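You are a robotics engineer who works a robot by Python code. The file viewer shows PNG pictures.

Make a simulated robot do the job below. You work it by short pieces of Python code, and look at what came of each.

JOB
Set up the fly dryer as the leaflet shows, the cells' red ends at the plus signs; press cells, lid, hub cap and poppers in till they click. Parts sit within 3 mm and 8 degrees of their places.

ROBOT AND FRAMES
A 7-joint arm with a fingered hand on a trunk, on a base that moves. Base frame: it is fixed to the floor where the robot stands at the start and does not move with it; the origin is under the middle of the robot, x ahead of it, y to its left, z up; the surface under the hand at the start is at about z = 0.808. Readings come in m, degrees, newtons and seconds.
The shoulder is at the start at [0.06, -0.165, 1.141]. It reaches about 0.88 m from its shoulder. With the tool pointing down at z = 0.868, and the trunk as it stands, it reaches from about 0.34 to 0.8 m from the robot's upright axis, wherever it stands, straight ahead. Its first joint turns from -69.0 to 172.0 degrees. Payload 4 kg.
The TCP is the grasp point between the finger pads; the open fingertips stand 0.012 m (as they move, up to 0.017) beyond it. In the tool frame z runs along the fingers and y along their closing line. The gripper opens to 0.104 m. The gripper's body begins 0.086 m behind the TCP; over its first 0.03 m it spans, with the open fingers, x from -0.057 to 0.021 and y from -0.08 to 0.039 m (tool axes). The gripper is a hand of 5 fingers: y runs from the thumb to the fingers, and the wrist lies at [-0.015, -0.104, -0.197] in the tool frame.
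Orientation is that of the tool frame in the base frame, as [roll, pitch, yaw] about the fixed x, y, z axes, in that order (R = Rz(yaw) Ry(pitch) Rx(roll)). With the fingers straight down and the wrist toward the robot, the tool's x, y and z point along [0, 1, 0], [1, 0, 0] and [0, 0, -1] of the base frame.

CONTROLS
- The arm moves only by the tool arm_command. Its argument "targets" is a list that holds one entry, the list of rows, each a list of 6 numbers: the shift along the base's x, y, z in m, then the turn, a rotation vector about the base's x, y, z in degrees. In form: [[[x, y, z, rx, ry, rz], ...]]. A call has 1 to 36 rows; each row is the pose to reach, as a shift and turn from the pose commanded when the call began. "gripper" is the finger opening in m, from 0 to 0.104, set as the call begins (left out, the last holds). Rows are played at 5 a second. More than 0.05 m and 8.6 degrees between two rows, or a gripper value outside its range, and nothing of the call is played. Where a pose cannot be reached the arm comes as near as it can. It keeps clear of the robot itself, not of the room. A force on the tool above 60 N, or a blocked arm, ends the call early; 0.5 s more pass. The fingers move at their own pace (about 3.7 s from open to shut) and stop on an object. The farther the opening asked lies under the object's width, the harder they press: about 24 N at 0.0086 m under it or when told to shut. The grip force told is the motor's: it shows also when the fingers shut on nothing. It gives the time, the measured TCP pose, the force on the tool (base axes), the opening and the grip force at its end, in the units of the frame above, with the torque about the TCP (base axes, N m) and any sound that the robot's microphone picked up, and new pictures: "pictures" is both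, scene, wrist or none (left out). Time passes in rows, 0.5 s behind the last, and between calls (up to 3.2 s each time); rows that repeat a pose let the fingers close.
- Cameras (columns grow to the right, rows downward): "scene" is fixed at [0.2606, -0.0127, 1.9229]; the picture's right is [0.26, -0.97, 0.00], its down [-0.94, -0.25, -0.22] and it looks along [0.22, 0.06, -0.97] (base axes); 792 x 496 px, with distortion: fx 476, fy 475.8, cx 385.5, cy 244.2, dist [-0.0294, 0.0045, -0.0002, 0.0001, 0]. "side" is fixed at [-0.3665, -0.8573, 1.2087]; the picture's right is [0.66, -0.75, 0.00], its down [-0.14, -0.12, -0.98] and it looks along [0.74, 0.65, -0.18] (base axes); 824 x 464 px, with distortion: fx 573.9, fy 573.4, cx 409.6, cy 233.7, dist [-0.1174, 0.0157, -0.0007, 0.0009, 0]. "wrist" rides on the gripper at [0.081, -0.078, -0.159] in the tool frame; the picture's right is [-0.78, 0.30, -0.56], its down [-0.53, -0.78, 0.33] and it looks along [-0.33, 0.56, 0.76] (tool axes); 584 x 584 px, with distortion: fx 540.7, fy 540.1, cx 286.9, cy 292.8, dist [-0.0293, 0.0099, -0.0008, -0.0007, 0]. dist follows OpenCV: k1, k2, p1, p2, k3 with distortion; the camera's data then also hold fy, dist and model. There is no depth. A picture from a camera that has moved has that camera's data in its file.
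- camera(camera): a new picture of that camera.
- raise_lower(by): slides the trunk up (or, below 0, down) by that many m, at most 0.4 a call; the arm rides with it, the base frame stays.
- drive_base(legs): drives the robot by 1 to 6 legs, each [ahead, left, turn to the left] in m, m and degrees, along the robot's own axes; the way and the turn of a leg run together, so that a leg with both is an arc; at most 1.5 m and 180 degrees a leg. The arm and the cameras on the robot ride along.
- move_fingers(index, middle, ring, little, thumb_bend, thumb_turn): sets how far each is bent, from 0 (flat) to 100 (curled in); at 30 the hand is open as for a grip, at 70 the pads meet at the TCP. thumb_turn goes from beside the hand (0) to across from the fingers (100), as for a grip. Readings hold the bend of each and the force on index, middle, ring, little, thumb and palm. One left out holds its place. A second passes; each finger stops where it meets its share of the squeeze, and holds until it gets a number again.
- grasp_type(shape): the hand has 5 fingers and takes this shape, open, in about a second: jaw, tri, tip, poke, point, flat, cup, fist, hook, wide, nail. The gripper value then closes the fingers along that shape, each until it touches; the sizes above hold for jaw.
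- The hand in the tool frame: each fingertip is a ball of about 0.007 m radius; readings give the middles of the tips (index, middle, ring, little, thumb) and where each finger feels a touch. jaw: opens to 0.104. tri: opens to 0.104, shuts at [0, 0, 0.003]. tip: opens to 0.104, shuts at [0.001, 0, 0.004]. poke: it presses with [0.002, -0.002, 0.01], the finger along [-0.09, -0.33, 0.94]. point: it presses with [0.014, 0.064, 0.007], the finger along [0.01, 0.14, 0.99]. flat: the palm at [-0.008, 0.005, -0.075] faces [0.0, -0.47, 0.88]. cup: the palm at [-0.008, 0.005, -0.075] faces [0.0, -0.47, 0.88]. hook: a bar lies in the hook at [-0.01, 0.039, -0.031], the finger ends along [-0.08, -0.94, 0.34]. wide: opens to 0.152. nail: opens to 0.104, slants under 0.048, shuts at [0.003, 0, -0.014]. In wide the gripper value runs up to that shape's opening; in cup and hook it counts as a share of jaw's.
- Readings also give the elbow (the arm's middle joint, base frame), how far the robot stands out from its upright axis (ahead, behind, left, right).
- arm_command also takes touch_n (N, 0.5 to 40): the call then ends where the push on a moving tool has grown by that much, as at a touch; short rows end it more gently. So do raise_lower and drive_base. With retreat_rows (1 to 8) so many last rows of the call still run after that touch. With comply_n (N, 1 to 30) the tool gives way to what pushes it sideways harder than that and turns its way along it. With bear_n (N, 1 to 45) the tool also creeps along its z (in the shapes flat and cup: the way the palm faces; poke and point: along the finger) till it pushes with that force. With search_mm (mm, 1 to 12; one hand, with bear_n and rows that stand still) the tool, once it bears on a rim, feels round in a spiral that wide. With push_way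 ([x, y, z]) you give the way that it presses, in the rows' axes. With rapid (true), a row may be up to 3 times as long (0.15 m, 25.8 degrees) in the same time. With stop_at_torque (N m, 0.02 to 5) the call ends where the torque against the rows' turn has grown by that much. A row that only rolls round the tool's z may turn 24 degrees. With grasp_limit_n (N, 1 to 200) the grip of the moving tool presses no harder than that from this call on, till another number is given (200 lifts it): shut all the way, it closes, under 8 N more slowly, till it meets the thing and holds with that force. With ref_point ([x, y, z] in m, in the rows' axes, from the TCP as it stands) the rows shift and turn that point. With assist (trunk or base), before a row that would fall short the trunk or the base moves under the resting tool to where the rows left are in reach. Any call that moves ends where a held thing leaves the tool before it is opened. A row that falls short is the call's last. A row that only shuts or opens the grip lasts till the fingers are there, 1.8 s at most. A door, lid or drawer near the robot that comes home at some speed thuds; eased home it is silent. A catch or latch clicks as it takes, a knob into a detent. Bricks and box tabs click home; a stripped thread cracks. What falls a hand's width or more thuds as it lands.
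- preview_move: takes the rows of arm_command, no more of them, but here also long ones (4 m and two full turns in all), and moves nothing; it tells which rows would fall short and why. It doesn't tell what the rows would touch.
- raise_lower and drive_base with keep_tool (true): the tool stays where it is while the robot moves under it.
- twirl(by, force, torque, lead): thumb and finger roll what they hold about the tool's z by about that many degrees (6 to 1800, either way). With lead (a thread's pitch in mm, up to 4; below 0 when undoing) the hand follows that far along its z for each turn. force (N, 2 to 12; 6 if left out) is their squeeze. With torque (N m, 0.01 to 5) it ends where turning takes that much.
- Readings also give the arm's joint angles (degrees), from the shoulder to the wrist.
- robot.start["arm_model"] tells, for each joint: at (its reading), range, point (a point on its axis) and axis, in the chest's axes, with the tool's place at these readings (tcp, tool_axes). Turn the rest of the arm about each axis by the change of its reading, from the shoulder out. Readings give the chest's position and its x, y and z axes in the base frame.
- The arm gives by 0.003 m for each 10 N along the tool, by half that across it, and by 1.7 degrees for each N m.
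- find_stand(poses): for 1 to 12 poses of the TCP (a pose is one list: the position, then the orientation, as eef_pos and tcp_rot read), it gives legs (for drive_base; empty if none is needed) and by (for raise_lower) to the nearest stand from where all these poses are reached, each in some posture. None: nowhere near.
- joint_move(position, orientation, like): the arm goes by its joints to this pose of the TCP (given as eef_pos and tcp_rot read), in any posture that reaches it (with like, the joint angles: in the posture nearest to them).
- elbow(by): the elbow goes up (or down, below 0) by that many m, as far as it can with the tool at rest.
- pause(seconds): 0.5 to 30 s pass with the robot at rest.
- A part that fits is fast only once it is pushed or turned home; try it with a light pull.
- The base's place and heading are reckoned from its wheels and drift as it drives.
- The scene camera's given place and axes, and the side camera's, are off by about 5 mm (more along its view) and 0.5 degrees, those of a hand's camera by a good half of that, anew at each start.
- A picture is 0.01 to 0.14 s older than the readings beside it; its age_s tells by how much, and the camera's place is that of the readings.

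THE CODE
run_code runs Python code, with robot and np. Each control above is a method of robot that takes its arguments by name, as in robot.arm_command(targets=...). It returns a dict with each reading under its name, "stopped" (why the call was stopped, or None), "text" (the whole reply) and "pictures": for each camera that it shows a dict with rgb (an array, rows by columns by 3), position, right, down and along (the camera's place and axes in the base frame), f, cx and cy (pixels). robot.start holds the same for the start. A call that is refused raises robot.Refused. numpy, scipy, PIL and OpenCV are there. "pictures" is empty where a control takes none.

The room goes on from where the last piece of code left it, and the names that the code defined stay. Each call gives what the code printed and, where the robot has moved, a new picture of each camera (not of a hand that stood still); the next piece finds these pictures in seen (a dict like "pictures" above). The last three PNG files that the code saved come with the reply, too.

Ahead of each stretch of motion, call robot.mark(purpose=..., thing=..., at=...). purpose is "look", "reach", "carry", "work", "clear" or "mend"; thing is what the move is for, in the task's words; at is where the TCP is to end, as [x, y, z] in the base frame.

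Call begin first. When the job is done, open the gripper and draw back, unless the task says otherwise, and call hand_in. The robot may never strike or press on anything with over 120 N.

Request:
begin()

```text
The code runs in /workdir/runs/start0.
t: 0.0
eef_pos: [0.413, -0.3205, 1.1198]
tcp_rot: [-180.0, -0.1, 90.0]
contact_force: [-0.4, 0.0, -1.4]
torque: [0.03, -0.01, -0.02]
finger_gap: 0.1037
grasp_force: 0.0
shape: jaw
bend: [30.0, 30.0, 30.0, 30.0, 30.0, 97.0]
finger forces: [0.1, 0.1, 0.1, 0.0, 0.1, 0.1]
fingertips: [[0.0067, 0.0578, 0.0032], [-0.0109, 0.059, 0.0037], [-0.0277, 0.0585, 0.0002], [-0.0426, 0.0567, -0.0192], [0.0008, -0.0593, 0.002]]
joint angles: [23.1, 111.7, 0.1, 123.9, 100.2, -66.6, 34.4]
elbow: [0.0292, -0.4821, 1.2638]
trunk travel left (down, up): [-0.636, 0.274]
robot x, y, heading: [-0.0021, -0.0022, -0.1]
stands out: [0.489, 0.24, 0.24, 0.564]
chest position: [0.0011, -0.0049, 1.1413]
chest axes: [[1.0, 0.0, -0.0009], [0.0, 1.0, 0.0036], [0.0009, -0.0036, 1.0]]
at 0 s; pictures: scene, wrist, side
```

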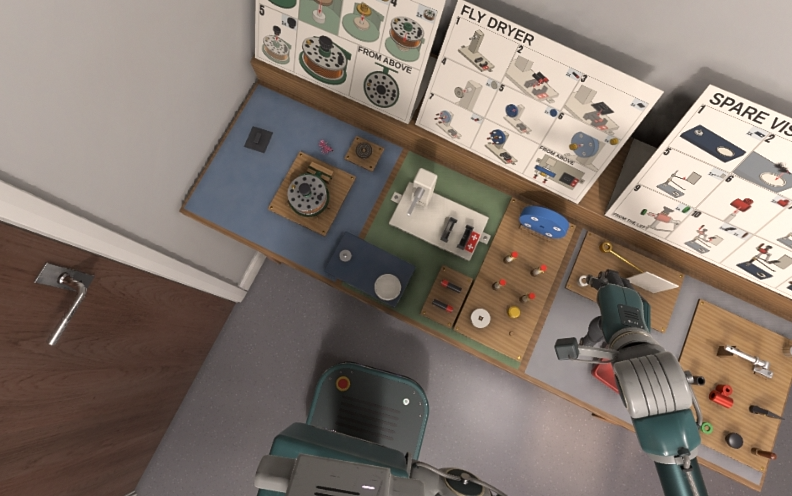

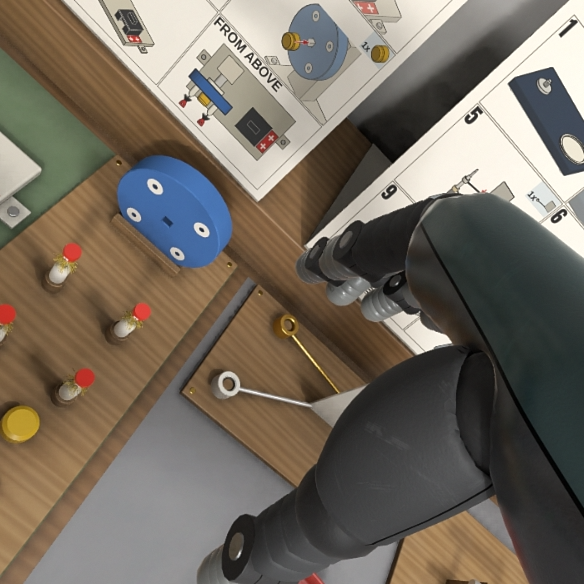

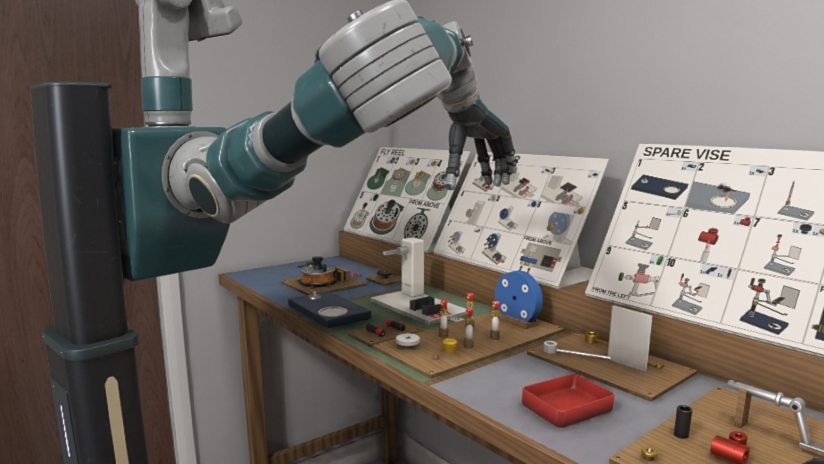

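```python
from PIL import Image
import cv2, os
print(robot.start.keys())
print(robot.start['arm_model'])
P=robot.start['pictures']
for k,v in P.items():
    print(k,{a:(b if a!='rgb' else b.shape) for a,b in v.items()})
def crop(img,box,s,name):
    x0,y0,x1,y1=box
    im=Image.fromarray(img[y0:y1,x0:x1]).resize((int((x1-x0)*s),int((y1-y0)*s)),Image.BICUBIC)
    im.save(name)
crop(P['scene']['rgb'],(410,0,670,210),5,'a.png')
crop(P['scene']['rgb'],(370,150,600,370),5,'b.png')
crop(P['side']['rgb'],(350,140,620,380),5,'c.png')
```

```text
dict_keys(['stopped', 'text', 't', 'eef_pos', 'tcp_rot', 'contact_force', 'torque', 'finger_gap', 'grasp_force', 'shape', 'bend', 'finger forces', 'fingertips', 'joint angles', 'elbow', 'trunk travel left (down, up)', 'robot x, y, heading', 'stands out', 'chest position', 'chest axes', 'pictures', 'arm_model'])
{'at': [23.05, 111.69, 0.15, 123.86, 100.25, -66.59, 34.38], 'range': [[-66.0, 170.0], [-23.0, 147.0], [-147.0, 147.0], [2.0, 144.0], [-164.0, 164.0], [-115.0, 115.0], [-172.0, 172.0]], 'point': [[0.0589, -0.0909, 0.0003], [0.0589, -0.1609, 0.0005], [0.0442, -0.2555, 0.0356], [0.028, -0.4763, 0.1252], [0.1222, -0.4386, 0.1492], [0.3059, -0.3257, 0.1789], [0.339, -0.3259, 0.135]], 'axis': [[0.0, -1.0, 0.0036], [-0.9198, -0.0014, -0.3924], [-0.1451, -0.9279, 0.3433], [-0.367, 0.3727, 0.8523], [0.8439, 0.5189, 0.1364], [0.4505, -0.8233, 0.3453], [0.6027, -0.0048, -0.7979]], 'slides': [False, False, False, False, False, False, False], 'tcp': [0.4105, -0.3118, -0.0183], 'tool_axes': [[0.0002, 1.0, -0.0059], [1.0, -0.0002, 0.0011], [0.0011, -0.0059, -1.0]]}
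scene {'position': array([ 0.2606, -0.0127,  1.9229]), 'right': array([ 0.2613, -0.9653,  0.    ]), 'down': array([-0.9408, -0.2547, -0.2238]), 'along': array([ 0.216 ,  0.0585, -0.9746]), 'f': 476.0, 'cx': 385.5, 'cy': 244.2, 'fy': 475.8, 'dist': array([-0.0294,  0.0045, -0.0002,  0.0001,  0.    ]), 'model': 'radial', 'age_s': 0.044, 'rgb': (496, 792, 3)}
wrist {'position': array([ 0.335 , -0.2399,  1.2802]), 'right': array([ 0.296 , -0.7768,  0.5559]), 'down': array([-0.7762, -0.5348, -0.3339]), 'along': array([ 0.5567, -0.3326, -0.7612]), 'f': 540.7, 'cx': 286.9, 'cy': 292.8, 'fy': 540.1, 'dist': array([-0.0293,  0.0099, -0.0008, -0.0007,  0.    ]), 'model': 'radial', 'age_s': 0.033, 'rgb': (584, 584, 3)}
side {'position': array([-0.3665, -0.8573,  1.2087]), 'right': array([ 0.6579, -0.7531,  0.    ]), 'down': array([-0.1385, -0.121 , -0.9829]), 'along': array([ 0.7402,  0.6467, -0.1839]), 'f': 573.9, 'cx': 409.6, 'cy': 233.7, 'fy': 573.4, 'dist': array([-0.1174,  0.0157, -0.0007,  0.0009,  0.    ]), 'model': 'radial', 'age_s': 0.027, 'rgb': (464, 824, 3)}
at 0 s; pictures: a.png, b.png, c.png
```

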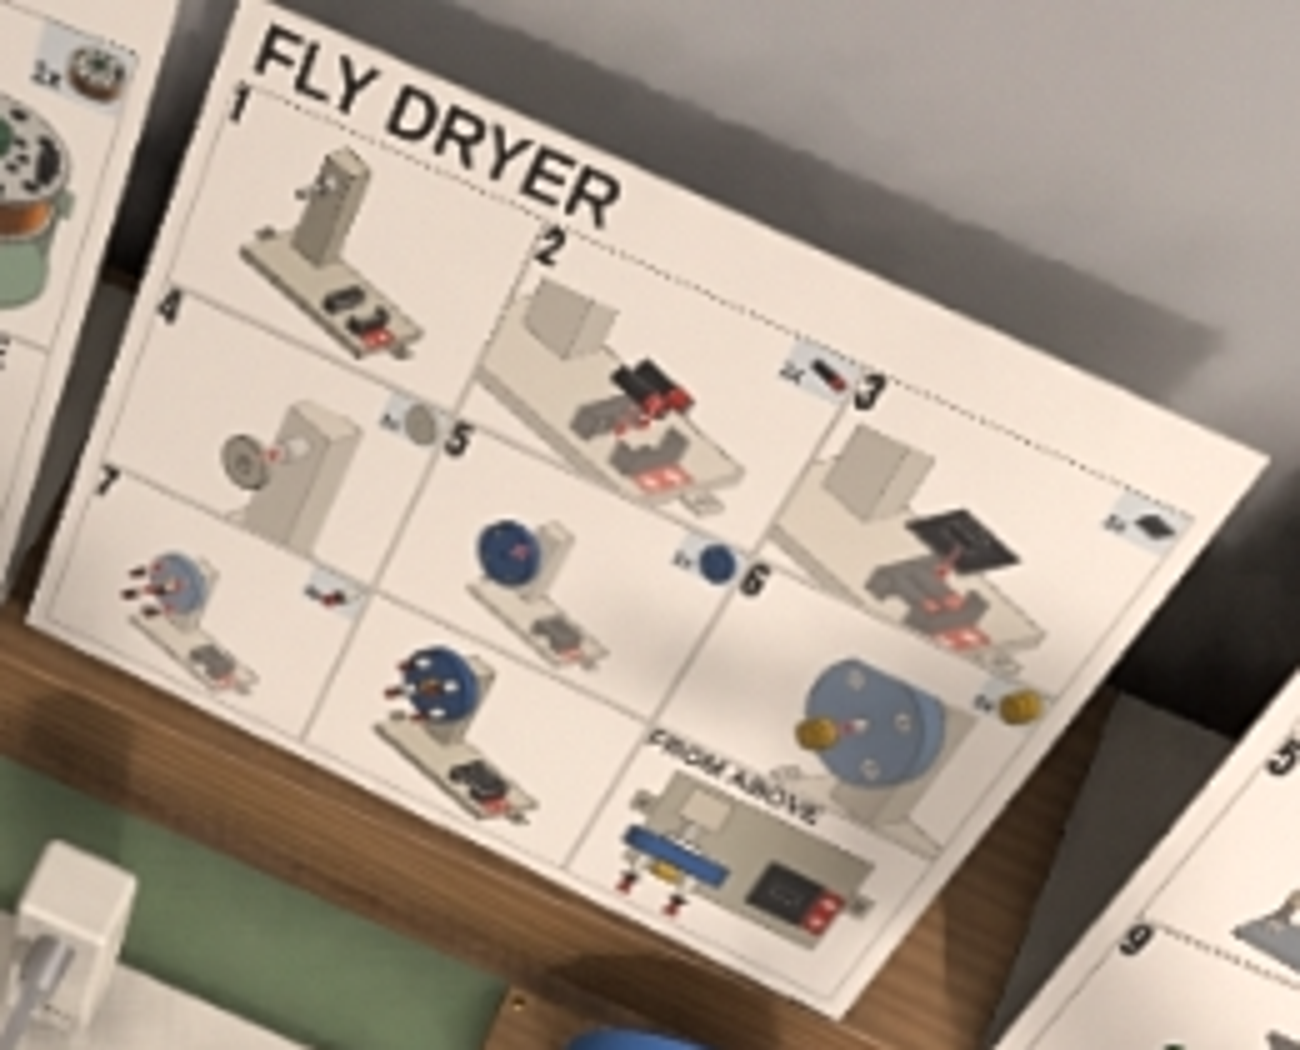

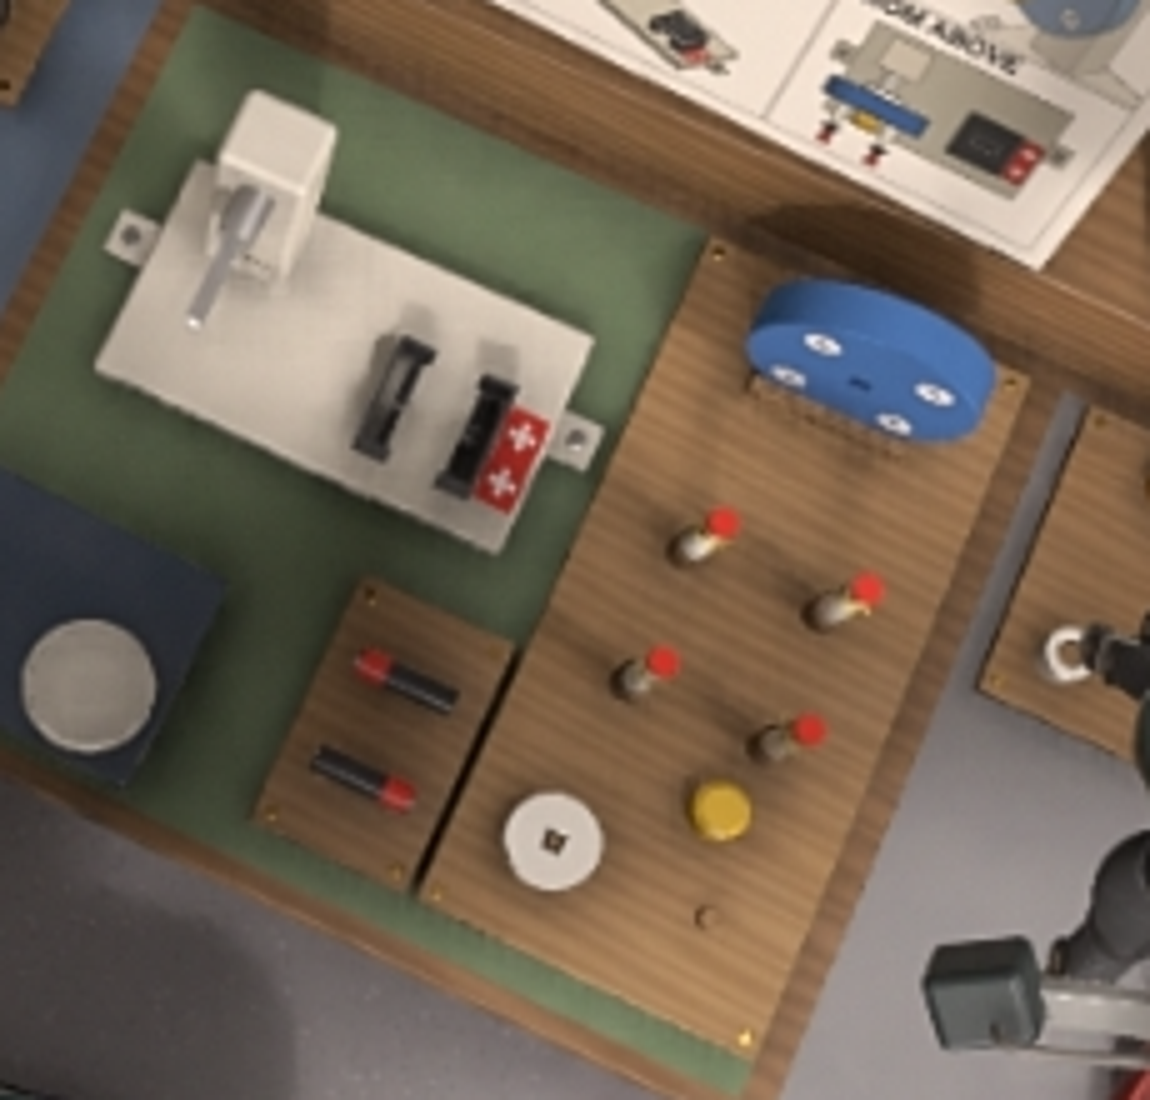

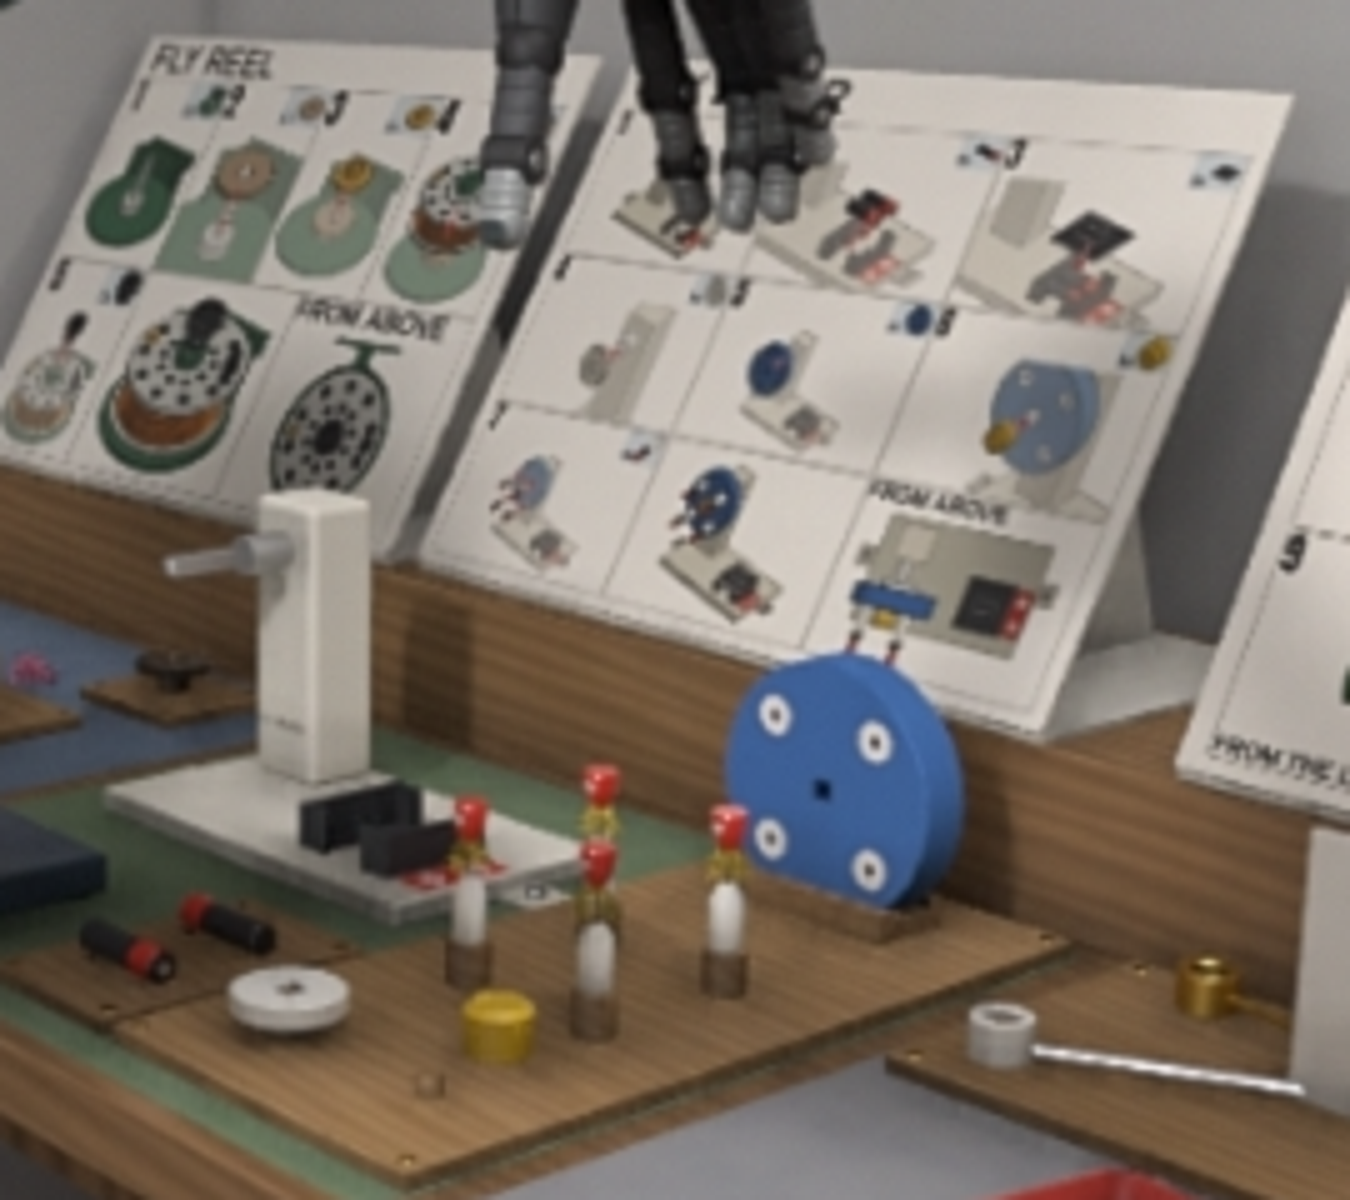

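```python
crop(P['scene']['rgb'],(170,70,420,320),5,'a.png')
crop(P['scene']['rgb'],(540,220,792,496),4.5,'b.png')
crop(P['wrist']['rgb'],(0,0,420,460),3,'c.png')
```

```text
at 0 s; pictures: a.png, b.png, c.png
```

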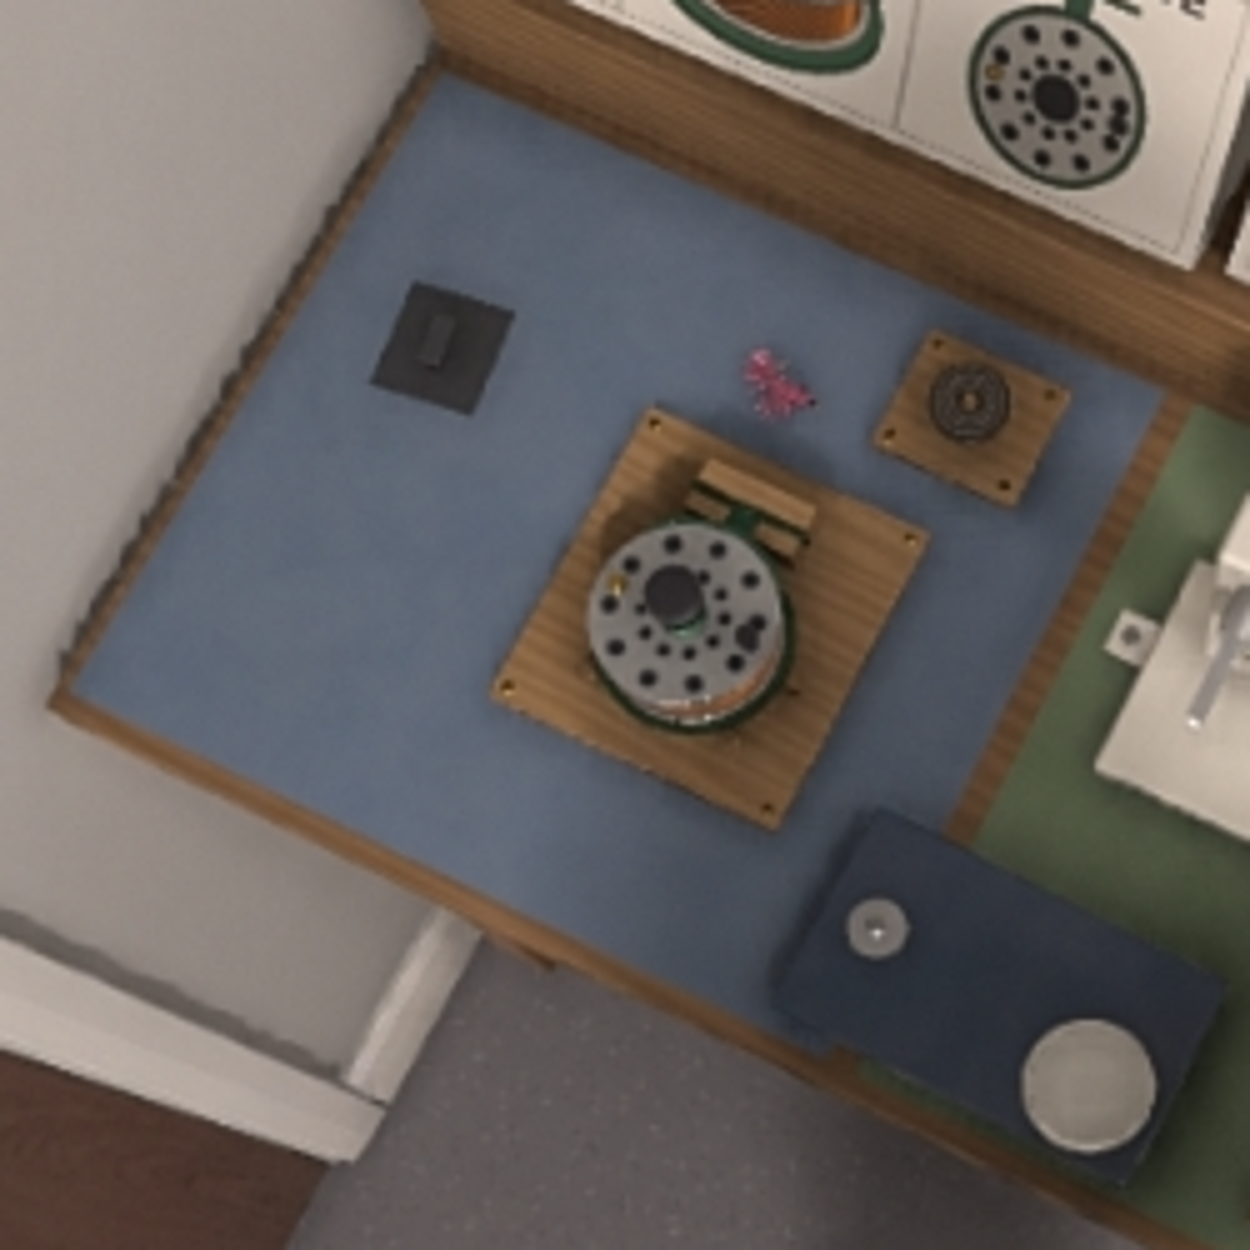

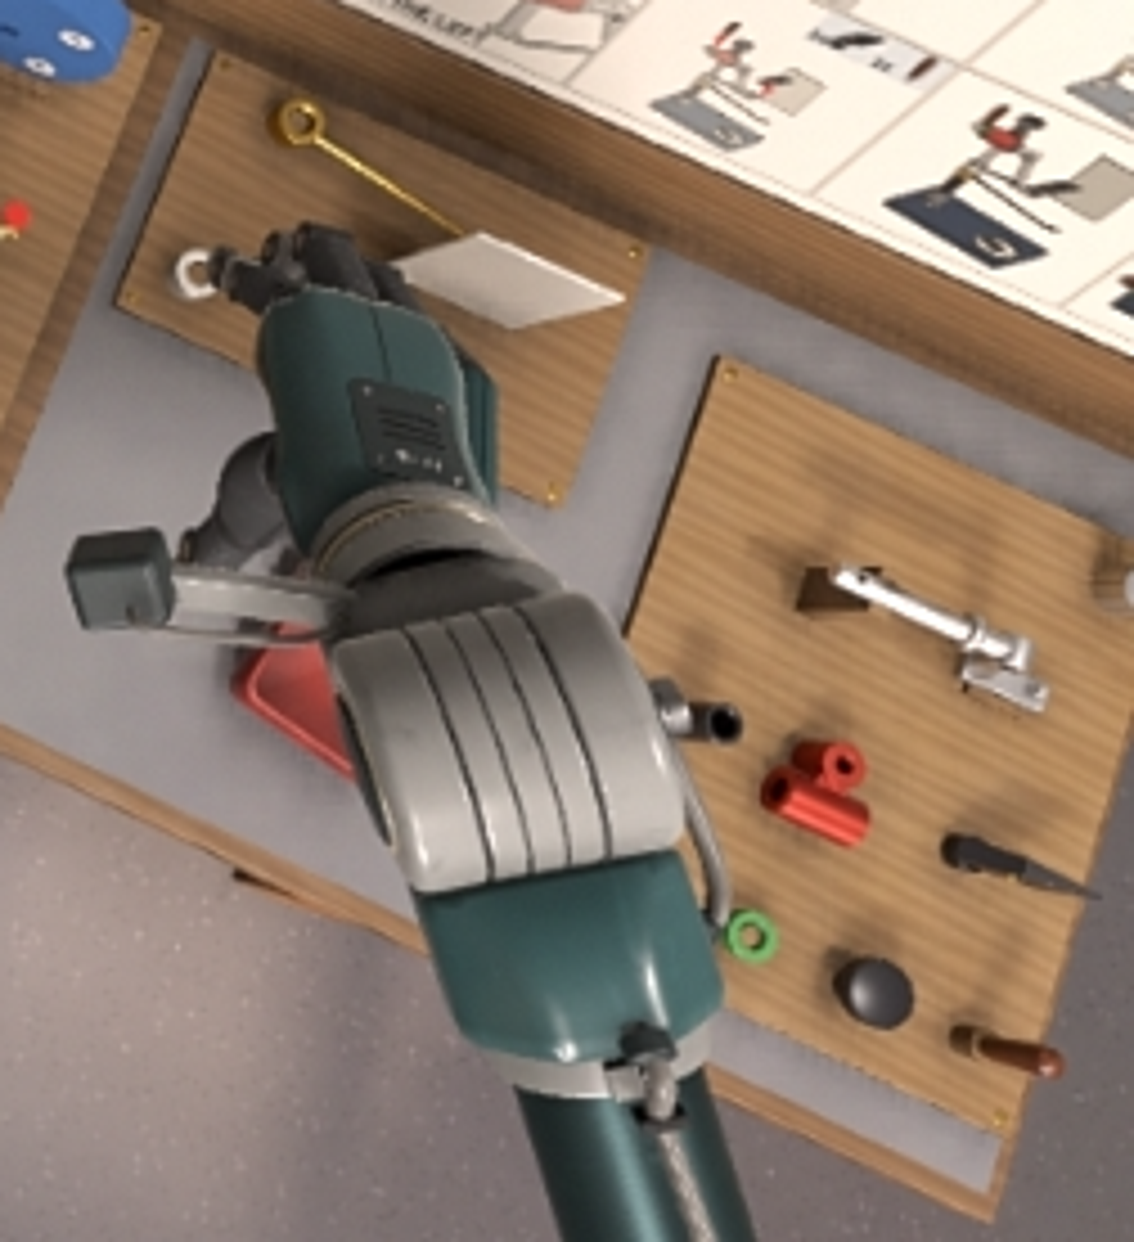

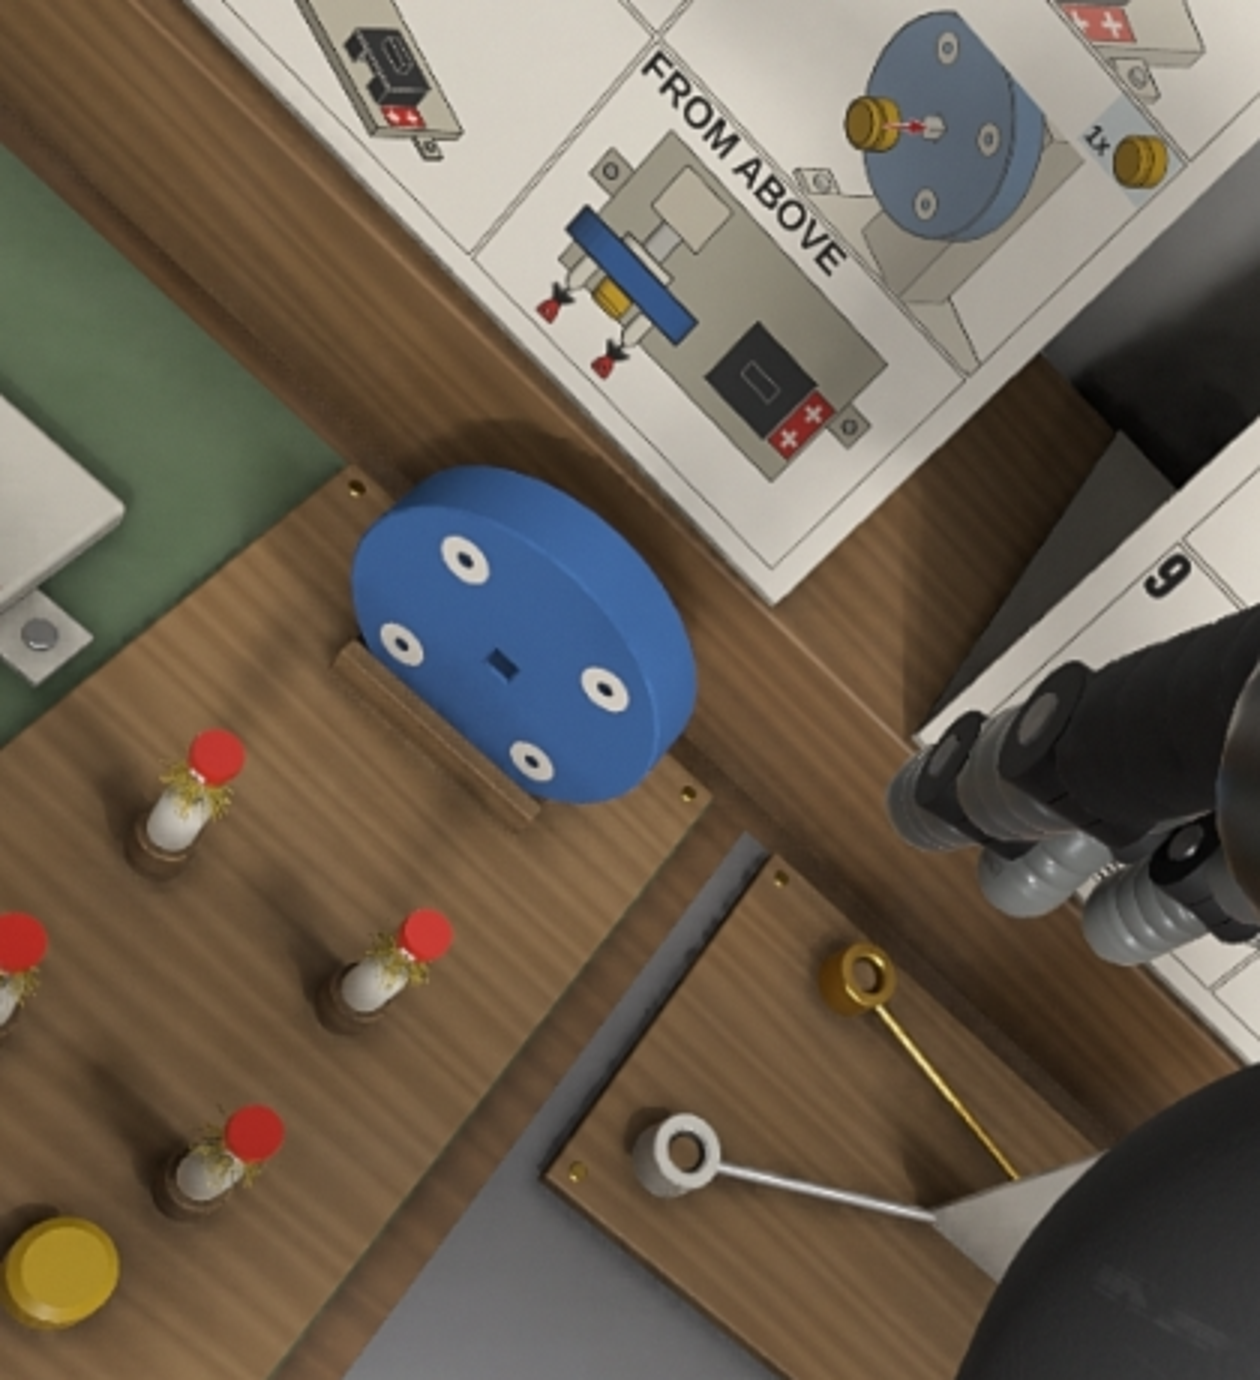

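```python
import time
from scipy.spatial.transform import Rotation as Rot
from scipy.optimize import least_squares
np.set_printoptions(precision=4,suppress=True,linewidth=160)
def KK(c): return np.array([[c['f'],0,c['cx']],[0,c['fy'],c['cy']],[0,0,1.]])
def RR(c):
    M=np.array([c['right'],c['down'],c['along']]); u,s,vt=np.linalg.svd(M); return u@vt
def ray(c,uv):
    p=cv2.undistortPoints(np.array([[uv]],float),KK(c),np.array(c['dist'],float))[0,0]
    d=RR(c).T@np.array([p[0],p[1],1]); return d/np.linalg.norm(d)
def onz(c,uv,z):
    d=ray(c,uv); o=np.array(c['position']); return o+d*(z-o[2])/d[2]
def onplane(c,uv,p0,n):
    d=ray(c,uv); o=np.array(c['position']); return o+d*((np.array(p0)-o)@n)/(d@n)
def proj(c,X):
    X=np.atleast_2d(np.array(X,float)); Y=(X-np.array(c['position']))@RR(c).T
    uv,_=cv2.projectPoints(Y,np.zeros(3),np.zeros(3),KK(c),np.array(c['dist'],float)); return uv[:,0]
def tri(obs):
    A=np.zeros((3,3));b=np.zeros(3)
    for c,uv in obs:
        d=ray(c,uv);M=np.eye(3)-np.outer(d,d);A+=M;b+=M@np.array(c['position'])
    X=np.linalg.solve(A,b)
    return X,[np.round(proj(c,X)[0]-uv,1) for c,uv in obs]
def snap(cam,n=6):
    L=[robot.camera(camera=cam)['pictures'][cam] for i in range(n)]
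    c=dict(L[-1]); c['rgb']=np.mean([l['rgb'].astype(float) for l in L],0).round().astype(np.uint8); return c
t=time.time()
r=robot.camera(camera='scene'); print(r['text']); print(time.time()-t)
```

```text
taken
1.0154619216918945
at 0 s; pictures: none, as the robot has not moved
```

```python
S0=snap('scene',10); D0=snap('side',10); W0=snap('wrist',6)
def cropg(img,box,s,name,step=10,pts=None,gamma=1.0):
    x0,y0,x1,y1=box
    a=img[y0:y1,x0:x1]
    if gamma!=1: a=(255*(a/255.)**gamma).astype(np.uint8)
    im=cv2.resize(a,None,fx=s,fy=s,interpolation=cv2.INTER_CUBIC).copy()
    for x in range((x0//step+1)*step,x1,step):
        X=int((x-x0+0.5)*s); cv2.line(im,(X,0),(X,10),(255,255,0),1); cv2.putText(im,str(x),(X-12,22),0,0.38,(255,255,0),1)
    for y in range((y0//step+1)*step,y1,step):
        Y=int((y-y0+0.5)*s); cv2.line(im,(0,Y),(10,Y),(255,255,0),1); cv2.putText(im,str(y),(12,Y+4),0,0.38,(255,255,0),1)
    if pts is not None:
        for p in pts:
            cv2.circle(im,(int(round((p[0]-x0+.5)*s-.5)),int(round((p[1]-y0+.5)*s-.5))),2,(0,255,0),-1)
    Image.fromarray(im).save(name)
def un(box,s,X,Y): return (box[0]+(X+.5)/s-.5, box[1]+(Y+.5)/s-.5)
cropg(S0['rgb'],(385,160,505,270),10,'a.png',gamma=0.7)
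cropg(D0['rgb'],(360,230,480,345),10,'b.png',gamma=0.7)
cropg(D0['rgb'],(385,262,565,382),8,'c.png',gamma=0.8)
```

```text
at 0 s; pictures: a.png, b.png, c.png
```

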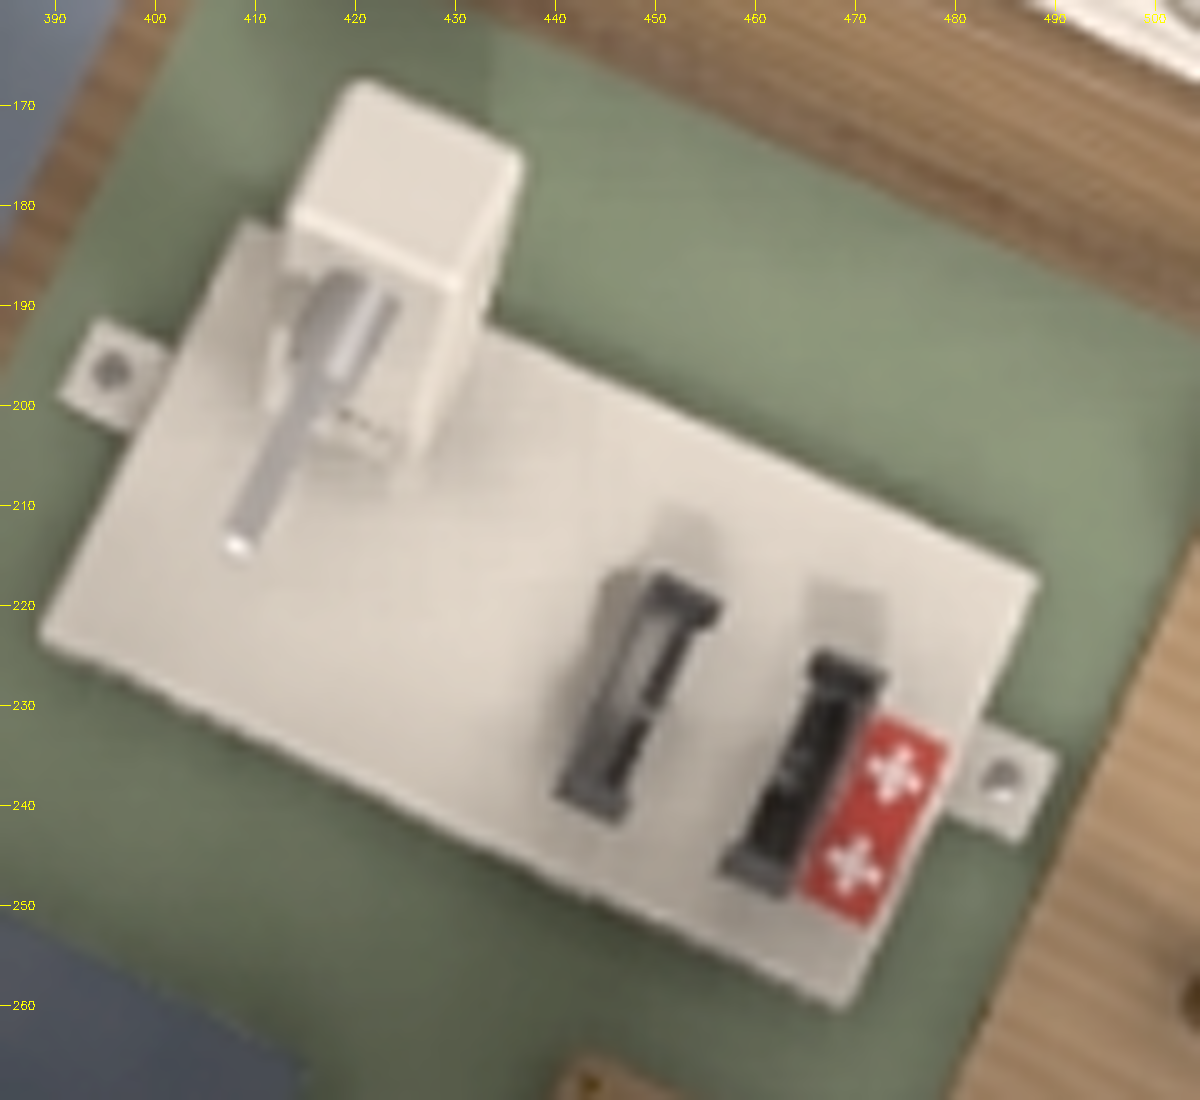

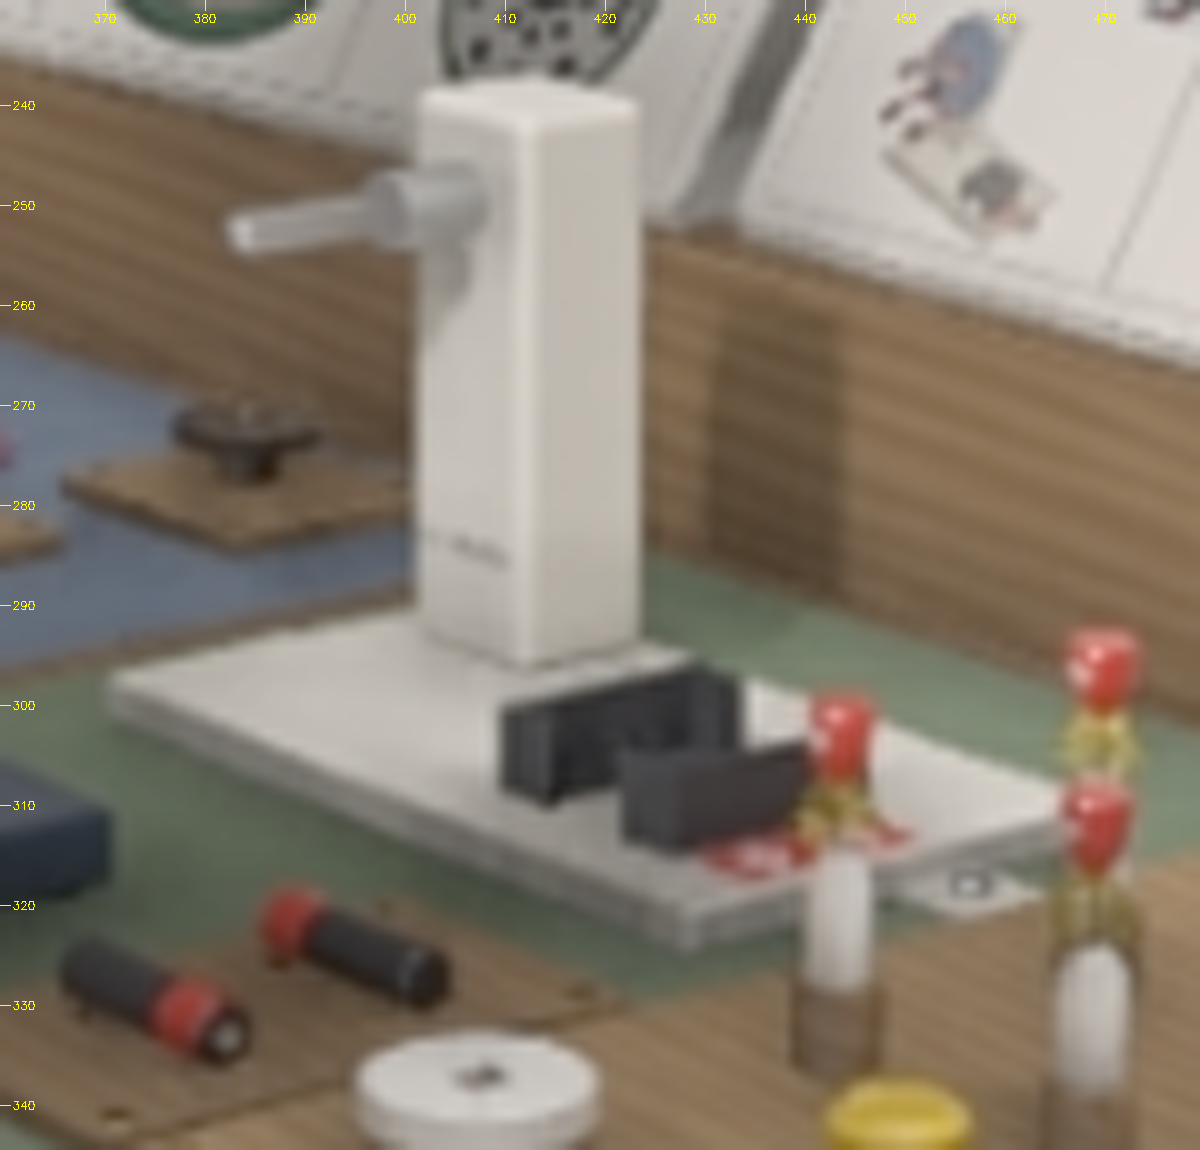

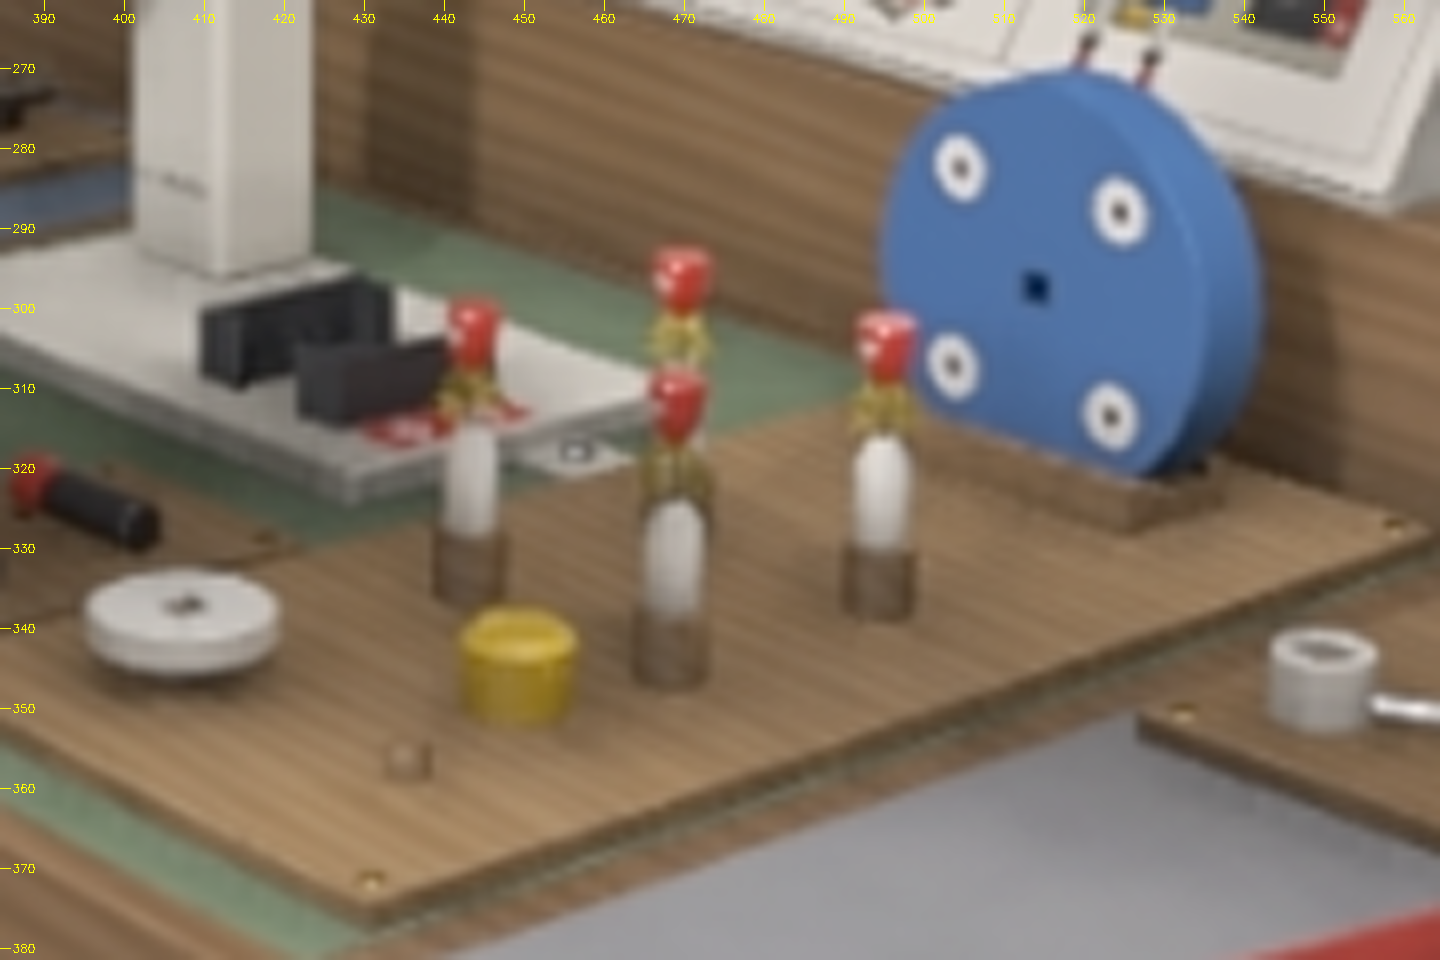

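```python
cropg(S0['rgb'],(410,255,550,370),9,'a.png',gamma=0.8)
cropg(S0['rgb'],(480,190,600,310),9,'b.png',gamma=0.8)
cropg(W0['rgb'],(0,140,300,460),4,'c.png',gamma=0.8,step=20)
```

```text
at 0 s; pictures: a.png, b.png, c.png
```

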